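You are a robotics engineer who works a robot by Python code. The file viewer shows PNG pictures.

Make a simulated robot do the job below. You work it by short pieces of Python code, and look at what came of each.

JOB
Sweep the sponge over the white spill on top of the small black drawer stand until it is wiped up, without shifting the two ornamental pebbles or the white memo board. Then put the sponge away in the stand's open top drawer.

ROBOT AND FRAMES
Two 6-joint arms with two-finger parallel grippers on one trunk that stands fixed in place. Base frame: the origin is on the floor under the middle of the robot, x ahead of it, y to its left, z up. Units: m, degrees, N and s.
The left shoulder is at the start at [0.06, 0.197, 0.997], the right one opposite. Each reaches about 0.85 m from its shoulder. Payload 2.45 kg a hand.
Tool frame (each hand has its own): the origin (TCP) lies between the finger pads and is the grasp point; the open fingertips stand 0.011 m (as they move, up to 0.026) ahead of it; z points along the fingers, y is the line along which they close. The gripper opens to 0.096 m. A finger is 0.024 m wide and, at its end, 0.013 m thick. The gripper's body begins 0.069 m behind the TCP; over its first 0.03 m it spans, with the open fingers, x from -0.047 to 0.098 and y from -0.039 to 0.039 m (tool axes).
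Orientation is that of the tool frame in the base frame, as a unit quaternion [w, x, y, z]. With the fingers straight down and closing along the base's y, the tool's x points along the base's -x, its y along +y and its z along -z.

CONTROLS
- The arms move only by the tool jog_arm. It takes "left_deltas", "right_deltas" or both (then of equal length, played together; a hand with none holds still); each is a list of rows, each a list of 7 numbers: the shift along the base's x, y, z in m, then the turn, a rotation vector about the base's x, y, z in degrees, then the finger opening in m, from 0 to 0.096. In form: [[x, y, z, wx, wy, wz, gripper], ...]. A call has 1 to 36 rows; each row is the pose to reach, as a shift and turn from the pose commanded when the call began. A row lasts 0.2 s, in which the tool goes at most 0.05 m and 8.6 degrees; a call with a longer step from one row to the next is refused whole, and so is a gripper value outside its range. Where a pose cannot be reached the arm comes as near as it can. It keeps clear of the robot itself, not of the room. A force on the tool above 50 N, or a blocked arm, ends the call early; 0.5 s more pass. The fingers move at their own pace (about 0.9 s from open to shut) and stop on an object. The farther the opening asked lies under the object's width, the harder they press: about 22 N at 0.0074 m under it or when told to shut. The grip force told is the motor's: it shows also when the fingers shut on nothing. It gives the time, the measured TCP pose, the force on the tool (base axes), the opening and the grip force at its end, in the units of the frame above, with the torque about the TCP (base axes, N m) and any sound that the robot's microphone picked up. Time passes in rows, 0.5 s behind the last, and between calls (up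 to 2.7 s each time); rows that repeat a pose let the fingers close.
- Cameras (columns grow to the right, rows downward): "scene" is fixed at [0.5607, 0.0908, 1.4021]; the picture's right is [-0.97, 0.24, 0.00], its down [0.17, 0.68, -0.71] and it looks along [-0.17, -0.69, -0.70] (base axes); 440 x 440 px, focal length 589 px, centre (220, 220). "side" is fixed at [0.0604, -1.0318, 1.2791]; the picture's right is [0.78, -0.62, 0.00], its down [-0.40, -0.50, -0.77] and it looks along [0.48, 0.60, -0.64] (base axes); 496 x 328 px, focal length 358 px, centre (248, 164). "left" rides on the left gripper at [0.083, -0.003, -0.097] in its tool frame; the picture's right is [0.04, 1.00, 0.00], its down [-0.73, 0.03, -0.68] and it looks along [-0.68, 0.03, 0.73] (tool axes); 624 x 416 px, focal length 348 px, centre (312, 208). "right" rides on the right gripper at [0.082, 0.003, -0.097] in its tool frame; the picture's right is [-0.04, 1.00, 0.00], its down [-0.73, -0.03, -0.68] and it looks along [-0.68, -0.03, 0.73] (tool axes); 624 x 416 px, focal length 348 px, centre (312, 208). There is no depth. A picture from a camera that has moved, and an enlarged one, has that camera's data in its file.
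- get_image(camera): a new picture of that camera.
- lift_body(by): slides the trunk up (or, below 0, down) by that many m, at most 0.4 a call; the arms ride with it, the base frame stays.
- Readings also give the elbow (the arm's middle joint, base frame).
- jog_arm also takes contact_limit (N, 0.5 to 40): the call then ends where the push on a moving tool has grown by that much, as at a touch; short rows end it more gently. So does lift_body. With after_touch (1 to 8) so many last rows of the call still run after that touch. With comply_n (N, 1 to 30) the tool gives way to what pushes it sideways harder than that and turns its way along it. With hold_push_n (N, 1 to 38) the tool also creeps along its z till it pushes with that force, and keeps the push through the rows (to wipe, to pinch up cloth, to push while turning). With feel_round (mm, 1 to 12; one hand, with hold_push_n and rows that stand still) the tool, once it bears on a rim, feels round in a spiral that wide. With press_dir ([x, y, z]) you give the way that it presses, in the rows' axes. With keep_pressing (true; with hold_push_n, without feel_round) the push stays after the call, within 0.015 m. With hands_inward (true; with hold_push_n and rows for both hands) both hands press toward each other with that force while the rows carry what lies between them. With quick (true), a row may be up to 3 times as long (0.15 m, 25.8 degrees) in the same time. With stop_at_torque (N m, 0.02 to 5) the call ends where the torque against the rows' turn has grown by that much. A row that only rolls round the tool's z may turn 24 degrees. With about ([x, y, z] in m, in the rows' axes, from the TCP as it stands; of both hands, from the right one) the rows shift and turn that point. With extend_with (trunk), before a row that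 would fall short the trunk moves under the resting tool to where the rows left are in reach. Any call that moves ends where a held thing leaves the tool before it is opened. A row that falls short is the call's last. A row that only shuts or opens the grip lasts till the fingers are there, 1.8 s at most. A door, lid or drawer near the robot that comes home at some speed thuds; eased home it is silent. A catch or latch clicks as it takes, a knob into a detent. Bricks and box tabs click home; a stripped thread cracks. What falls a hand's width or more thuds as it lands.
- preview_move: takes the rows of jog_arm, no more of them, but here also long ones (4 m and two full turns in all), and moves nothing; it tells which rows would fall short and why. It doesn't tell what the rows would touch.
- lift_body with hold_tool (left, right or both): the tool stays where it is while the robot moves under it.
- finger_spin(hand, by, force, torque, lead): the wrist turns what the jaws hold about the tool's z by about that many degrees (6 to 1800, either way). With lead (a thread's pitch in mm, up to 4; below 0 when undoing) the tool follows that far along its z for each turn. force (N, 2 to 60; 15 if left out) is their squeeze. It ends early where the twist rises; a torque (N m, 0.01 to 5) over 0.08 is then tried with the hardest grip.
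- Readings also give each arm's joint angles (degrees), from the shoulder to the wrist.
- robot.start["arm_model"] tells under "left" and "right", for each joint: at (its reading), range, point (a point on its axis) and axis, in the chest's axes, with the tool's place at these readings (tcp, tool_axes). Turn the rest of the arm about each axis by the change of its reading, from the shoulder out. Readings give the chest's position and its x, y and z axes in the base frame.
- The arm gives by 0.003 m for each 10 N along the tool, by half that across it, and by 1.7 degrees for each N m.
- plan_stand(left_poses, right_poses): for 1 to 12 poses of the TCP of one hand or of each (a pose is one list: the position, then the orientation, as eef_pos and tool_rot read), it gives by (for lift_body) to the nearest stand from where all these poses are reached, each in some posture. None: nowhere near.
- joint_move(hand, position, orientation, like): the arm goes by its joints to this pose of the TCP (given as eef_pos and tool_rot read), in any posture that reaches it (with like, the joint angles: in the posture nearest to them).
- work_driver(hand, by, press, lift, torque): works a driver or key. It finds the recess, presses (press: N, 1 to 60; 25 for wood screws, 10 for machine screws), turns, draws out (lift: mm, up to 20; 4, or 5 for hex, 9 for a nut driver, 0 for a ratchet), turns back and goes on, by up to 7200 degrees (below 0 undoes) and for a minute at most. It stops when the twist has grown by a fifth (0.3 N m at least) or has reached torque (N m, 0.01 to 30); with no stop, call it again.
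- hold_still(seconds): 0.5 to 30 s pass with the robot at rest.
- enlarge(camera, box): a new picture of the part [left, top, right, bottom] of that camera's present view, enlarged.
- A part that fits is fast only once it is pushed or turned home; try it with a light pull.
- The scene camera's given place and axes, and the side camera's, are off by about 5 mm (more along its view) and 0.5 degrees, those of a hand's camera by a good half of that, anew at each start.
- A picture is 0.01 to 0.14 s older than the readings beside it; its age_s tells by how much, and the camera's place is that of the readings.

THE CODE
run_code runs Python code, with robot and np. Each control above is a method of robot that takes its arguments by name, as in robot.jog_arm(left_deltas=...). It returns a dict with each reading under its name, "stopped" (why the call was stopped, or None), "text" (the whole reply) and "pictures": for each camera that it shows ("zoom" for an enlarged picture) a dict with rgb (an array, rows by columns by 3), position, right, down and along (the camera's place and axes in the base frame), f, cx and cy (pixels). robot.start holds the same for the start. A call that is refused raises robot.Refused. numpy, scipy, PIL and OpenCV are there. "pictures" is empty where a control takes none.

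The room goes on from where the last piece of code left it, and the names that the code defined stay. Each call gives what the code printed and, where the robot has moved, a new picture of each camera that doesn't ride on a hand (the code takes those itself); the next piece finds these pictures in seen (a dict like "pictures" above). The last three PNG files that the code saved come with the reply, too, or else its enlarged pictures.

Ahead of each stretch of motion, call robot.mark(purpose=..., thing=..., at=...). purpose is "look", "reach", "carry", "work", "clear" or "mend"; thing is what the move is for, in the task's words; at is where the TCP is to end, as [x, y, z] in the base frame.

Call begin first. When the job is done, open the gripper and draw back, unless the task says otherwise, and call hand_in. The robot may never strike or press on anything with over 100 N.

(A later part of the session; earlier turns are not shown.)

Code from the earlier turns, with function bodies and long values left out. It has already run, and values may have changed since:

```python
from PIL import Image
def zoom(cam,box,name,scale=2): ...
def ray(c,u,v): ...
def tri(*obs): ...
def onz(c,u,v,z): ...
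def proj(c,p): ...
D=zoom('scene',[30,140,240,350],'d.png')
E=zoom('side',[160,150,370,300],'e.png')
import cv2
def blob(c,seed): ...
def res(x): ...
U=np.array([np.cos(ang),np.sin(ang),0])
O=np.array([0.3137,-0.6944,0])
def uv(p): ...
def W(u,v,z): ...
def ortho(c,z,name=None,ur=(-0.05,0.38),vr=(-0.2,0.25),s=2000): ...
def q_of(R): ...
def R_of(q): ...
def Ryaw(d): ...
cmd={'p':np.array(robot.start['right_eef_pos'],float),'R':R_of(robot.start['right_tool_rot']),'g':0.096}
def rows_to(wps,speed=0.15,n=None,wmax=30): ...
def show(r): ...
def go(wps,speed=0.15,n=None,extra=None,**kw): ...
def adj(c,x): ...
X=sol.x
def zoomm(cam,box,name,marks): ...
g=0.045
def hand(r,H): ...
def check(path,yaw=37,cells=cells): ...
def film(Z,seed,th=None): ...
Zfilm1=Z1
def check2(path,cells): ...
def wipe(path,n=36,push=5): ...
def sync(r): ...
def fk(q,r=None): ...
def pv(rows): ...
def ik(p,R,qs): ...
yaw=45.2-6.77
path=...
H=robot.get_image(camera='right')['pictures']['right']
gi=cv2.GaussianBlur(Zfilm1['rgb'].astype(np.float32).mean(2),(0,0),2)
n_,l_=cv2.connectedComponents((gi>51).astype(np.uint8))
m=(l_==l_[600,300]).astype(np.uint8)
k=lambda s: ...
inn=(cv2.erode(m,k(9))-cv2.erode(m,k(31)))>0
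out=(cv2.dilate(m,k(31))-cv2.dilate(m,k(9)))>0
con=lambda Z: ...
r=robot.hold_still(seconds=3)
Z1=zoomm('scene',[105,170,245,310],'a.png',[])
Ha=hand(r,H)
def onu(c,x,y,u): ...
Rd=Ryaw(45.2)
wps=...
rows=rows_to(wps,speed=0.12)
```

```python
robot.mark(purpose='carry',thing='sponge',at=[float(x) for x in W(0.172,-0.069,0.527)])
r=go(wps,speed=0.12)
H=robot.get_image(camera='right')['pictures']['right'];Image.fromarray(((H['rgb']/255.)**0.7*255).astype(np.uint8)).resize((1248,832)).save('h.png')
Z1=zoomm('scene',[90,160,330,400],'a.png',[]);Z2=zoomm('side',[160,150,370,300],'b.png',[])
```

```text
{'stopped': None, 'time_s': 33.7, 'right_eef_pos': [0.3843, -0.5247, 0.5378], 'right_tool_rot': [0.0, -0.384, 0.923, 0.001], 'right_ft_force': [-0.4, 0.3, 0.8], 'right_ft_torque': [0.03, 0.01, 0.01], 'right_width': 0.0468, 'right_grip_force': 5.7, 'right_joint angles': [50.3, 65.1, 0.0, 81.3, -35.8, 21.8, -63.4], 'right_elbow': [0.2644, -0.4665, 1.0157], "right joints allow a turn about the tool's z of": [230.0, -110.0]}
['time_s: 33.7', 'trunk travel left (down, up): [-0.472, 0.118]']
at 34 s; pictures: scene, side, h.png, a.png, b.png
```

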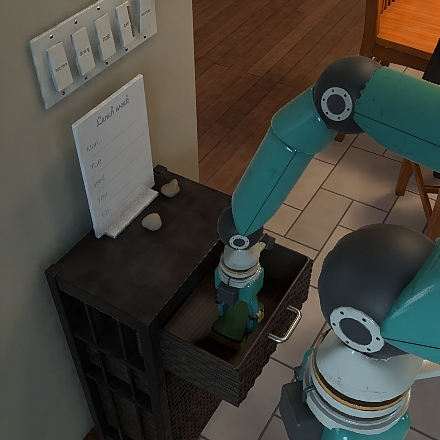

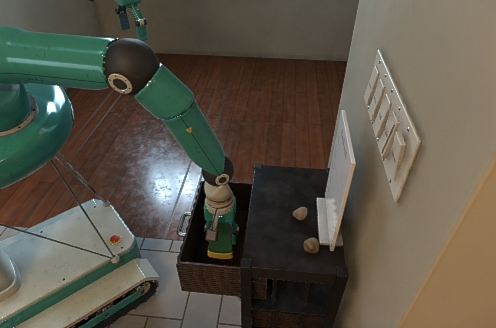

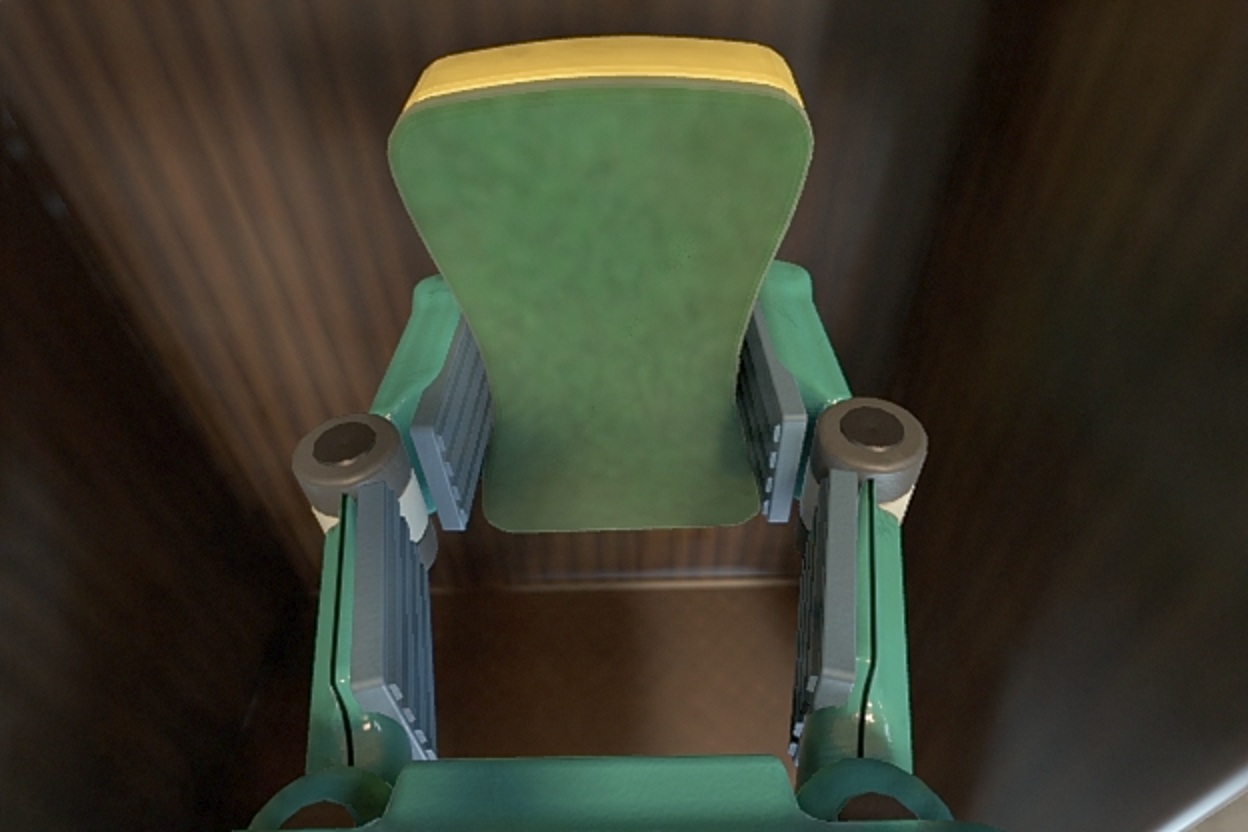

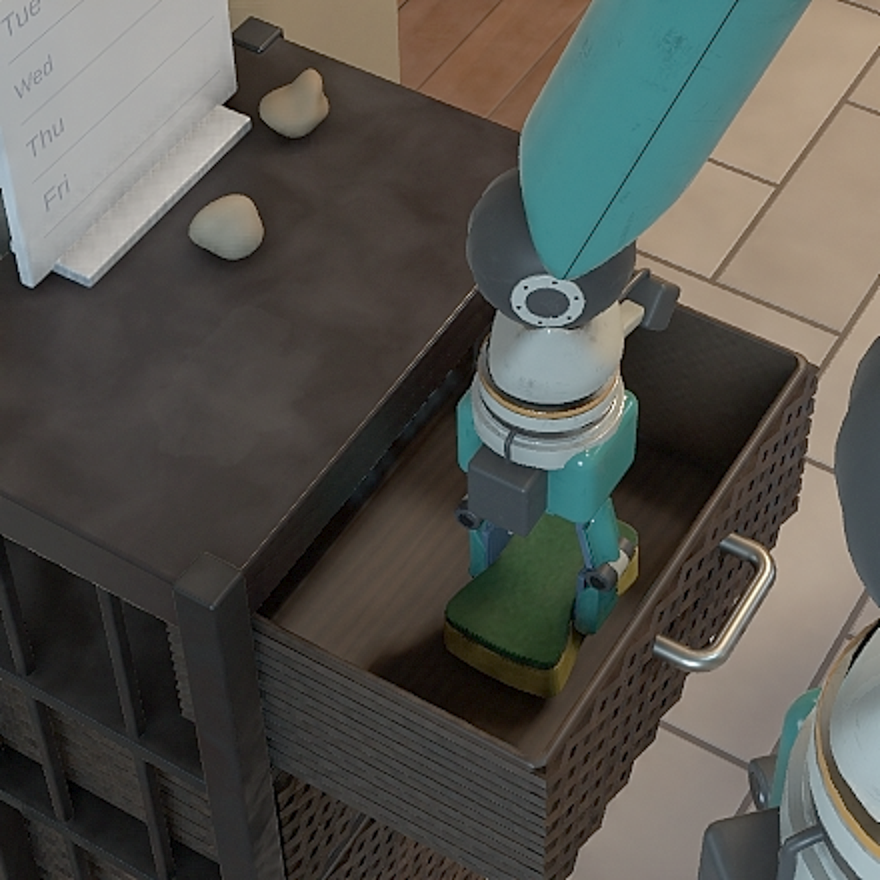

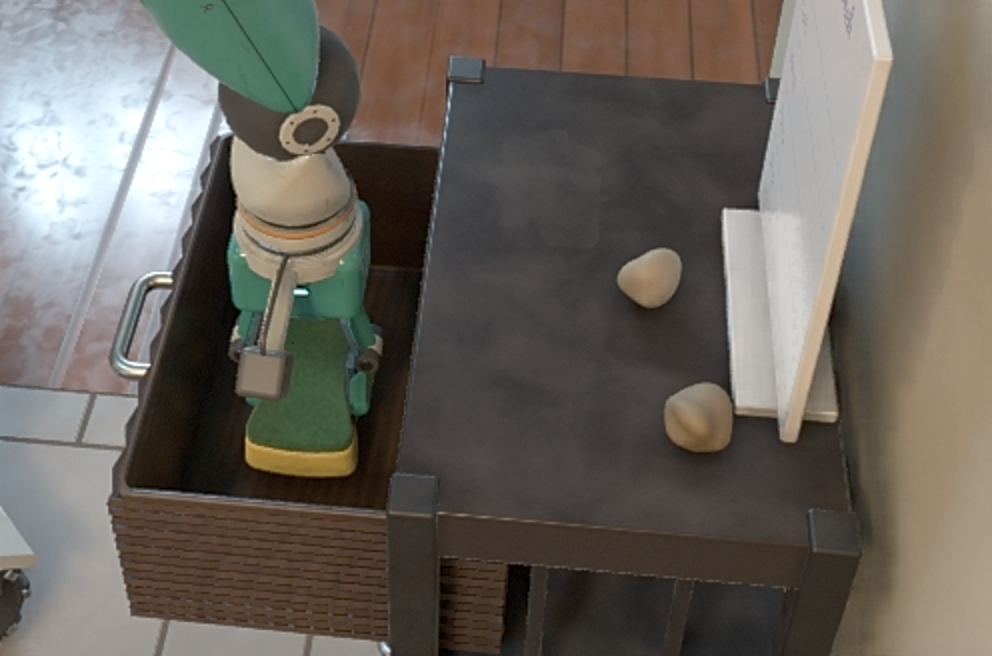

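```python
Hb=hand(r,H)
def plane(c,p,q):
    o,d1=ray(c,*p);_,d2=ray(c,*q);n=np.cross(d1,d2);return o,n
o1,n1=plane(Ha,(846,364),(1060,311));o2,d2=ray(Hb,620,586);print('floor edge',uv(o2+d2*((o1-o2)@n1)/(d2@n1)))
r=robot.jog_arm(right_deltas=[[0,0,-0.003*i,0,0,0,g] for i in range(1,10)],contact_limit=2.5);show(r)
H=robot.get_image(camera='right')['pictures']['right'];Image.fromarray(((H['rgb']/255.)**0.7*255).astype(np.uint8)).resize((1248,832)).save('h.png')
Z1=zoomm('scene',[180,250,300,370],'a.png',[])
```

```text
floor edge [ 0.29825938 -0.06429754  0.49672785]
{'stopped': "stopped in row 6 (right hand): the force on the tool changed by as much as was asked; the commanded pose now lies on the row's line, as far along as the tool got", 'time_s': 35.5, 'right_eef_pos': [0.3839, -0.5257, 0.5258], 'right_tool_rot': [0.001, -0.384, 0.923, 0.0], 'right_ft_force': [0.5, -0.8, 1.1], 'right_ft_torque': [0.0, -0.03, 0.01], 'right_width': 0.0471, 'right_grip_force': 5.9, 'right_joint angles': [50.6, 67.0, 0.0, 79.6, -36.1, 21.5, -63.4], 'right_elbow': [0.2623, -0.4646, 1.0022], "right joints allow a turn about the tool's z of": [230.0, -110.0]}
['time_s: 35.5', 'trunk travel left (down, up): [-0.472, 0.118]', "stopped in row 6 (right hand): the force on the tool changed by as much as was asked; the commanded pose now lies on the row's line, as far along as the tool got"]
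at 35 s; pictures: scene, side, h.png, a.png
```

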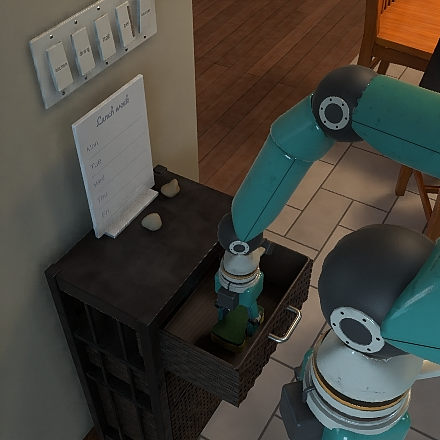

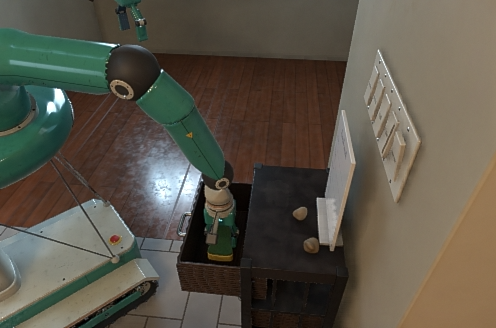

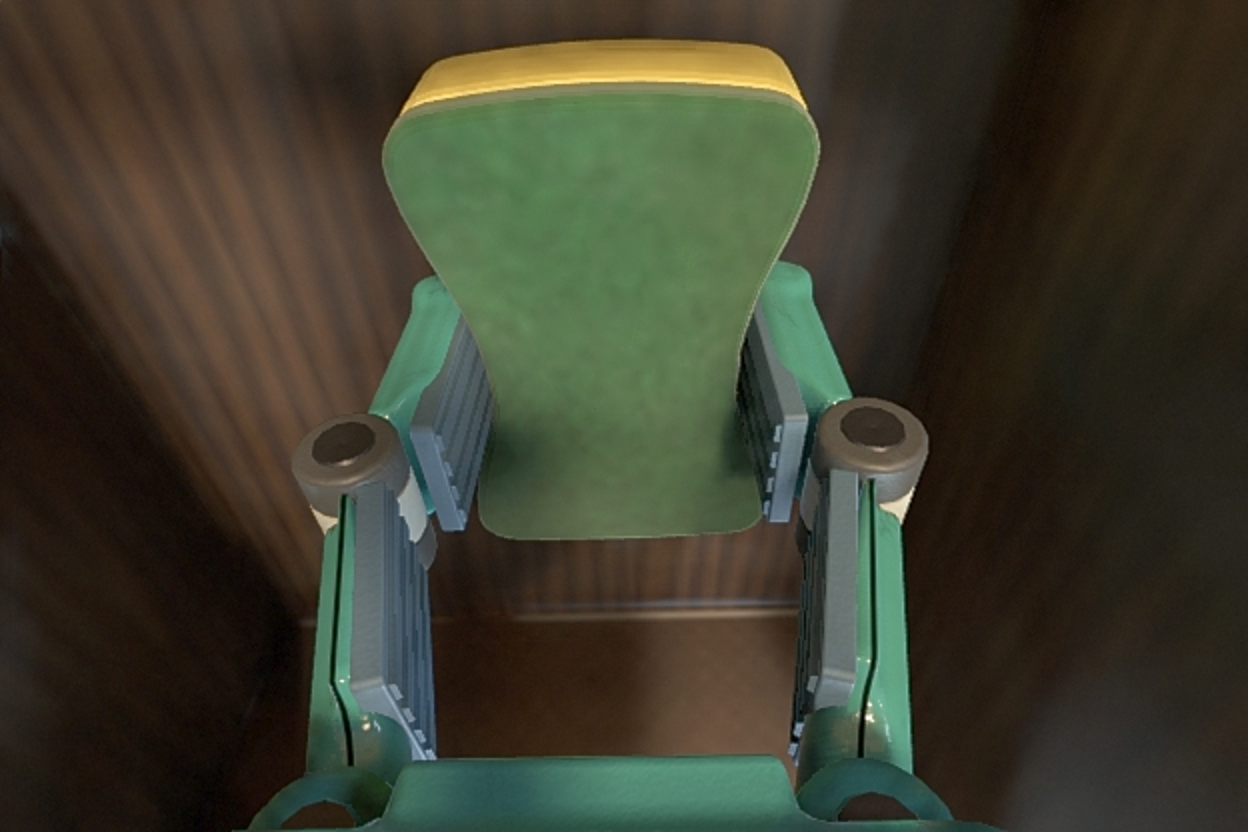

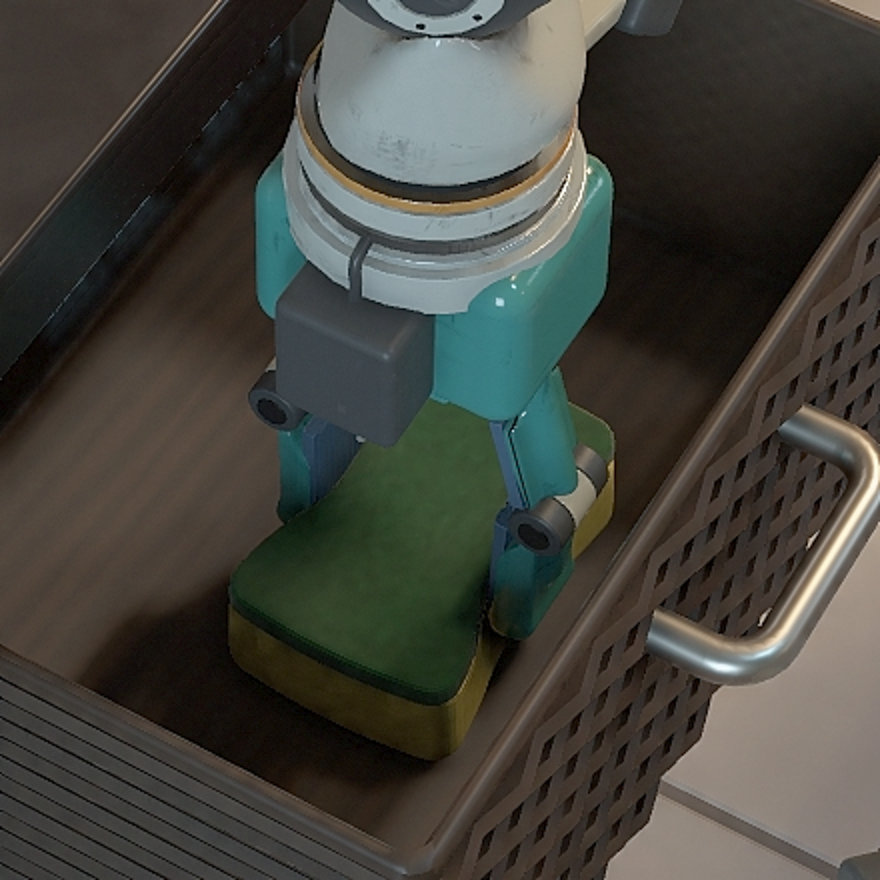

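```python
cmd['p']=np.array(r['right_eef_pos']);cmd['g']=0.074
pe=W(0.165,-0.10,0.80)
robot.mark(purpose='clear',thing='sponge',at=[float(x) for x in pe])
rows=[[0,0,0,0,0,0,0.074]]+rows_to([(cmd['p']+[0,0,0.08],Rd,0.074),(cmd['p']+[0,0,0.16],Rd,0.074),(pe,Rd,0.095)],speed=0.15)
r=robot.jog_arm(right_deltas=rows);show(r)
D2=zoom('scene',[30,140,240,350],'d2.png');E2=zoom('side',[160,150,370,300],'e2.png')
for nme,(a_,b_,x,y) in {'peb1 scene':(D,D2,511,343),'peb2 scene':(D,D2,588,204),'board scene':(D,D2,320,385),'peb1 side':(E,E2,651,278),'peb2 side':(E,E2,698,417),'board side':(E,E2,790,410),'handle':(E,E2,140,325)}.items():
    t_=a_['rgb'][y-48:y+48,x-48:x+48];s_=b_['rgb'][y-68:y+68,x-68:x+68]
    _,mx,_,loc=cv2.minMaxLoc(cv2.matchTemplate(s_,t_,cv2.TM_CCOEFF_NORMED));print(nme,np.array(loc)-20,round(mx,2))
```

```text
{'stopped': None, 'time_s': 39.2, 'right_eef_pos': [0.3584, -0.5058, 0.799], 'right_tool_rot': [0.001, -0.385, 0.923, -0.001], 'right_ft_force': [0.8, 0.2, 0.3], 'right_ft_torque': [-0.01, 0.01, -0.03], 'right_width': 0.0952, 'right_grip_force': 0.0, 'right_joint angles': [43.3, 24.4, 0.0, 106.6, -24.3, 37.3, -70.6], 'right_elbow': [0.1865, -0.4078, 1.2298], "right joints allow a turn about the tool's z of": [240.0, -100.0]}
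['time_s: 39.2', 'trunk travel left (down, up): [-0.472, 0.118]']
peb1 scene [0 0] 1.0
peb2 scene [0 0] 1.0
board scene [0 0] 1.0
peb1 side [0 0] 1.0
peb2 side [0 0] 1.0
board side [0 0] 1.0
handle [0 0] 1.0
at 39 s; pictures: scene, side, d2.png, e2.png
```

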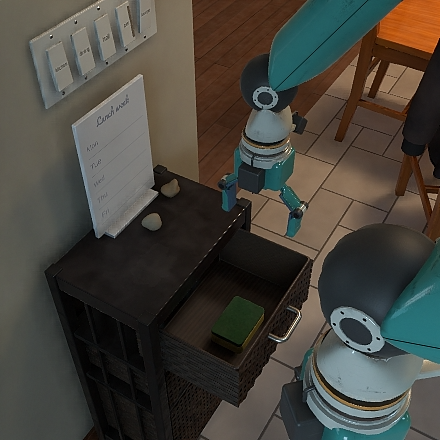

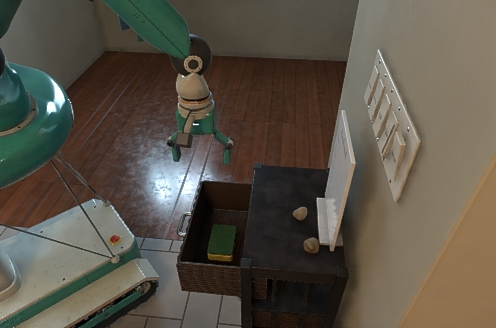

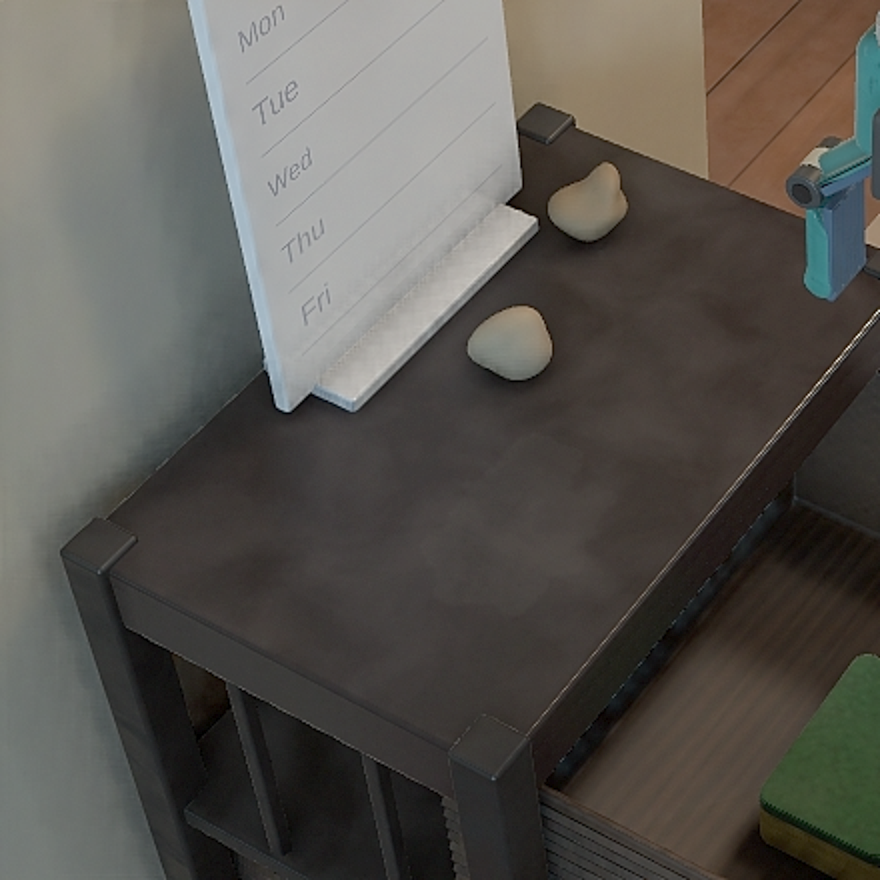

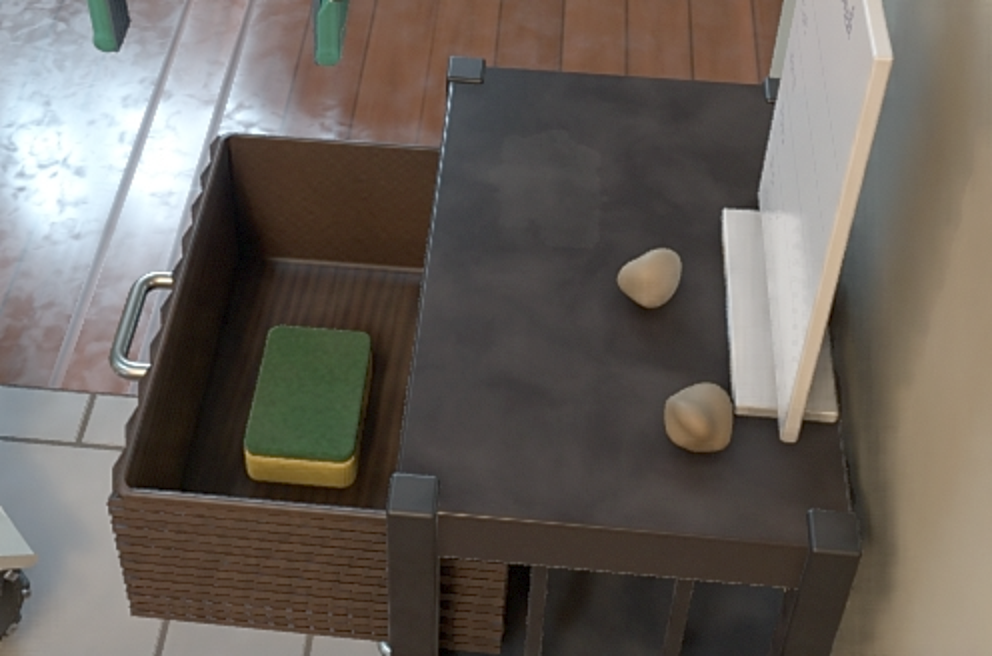

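Request:
hand_in()

```text
Handed in.
```

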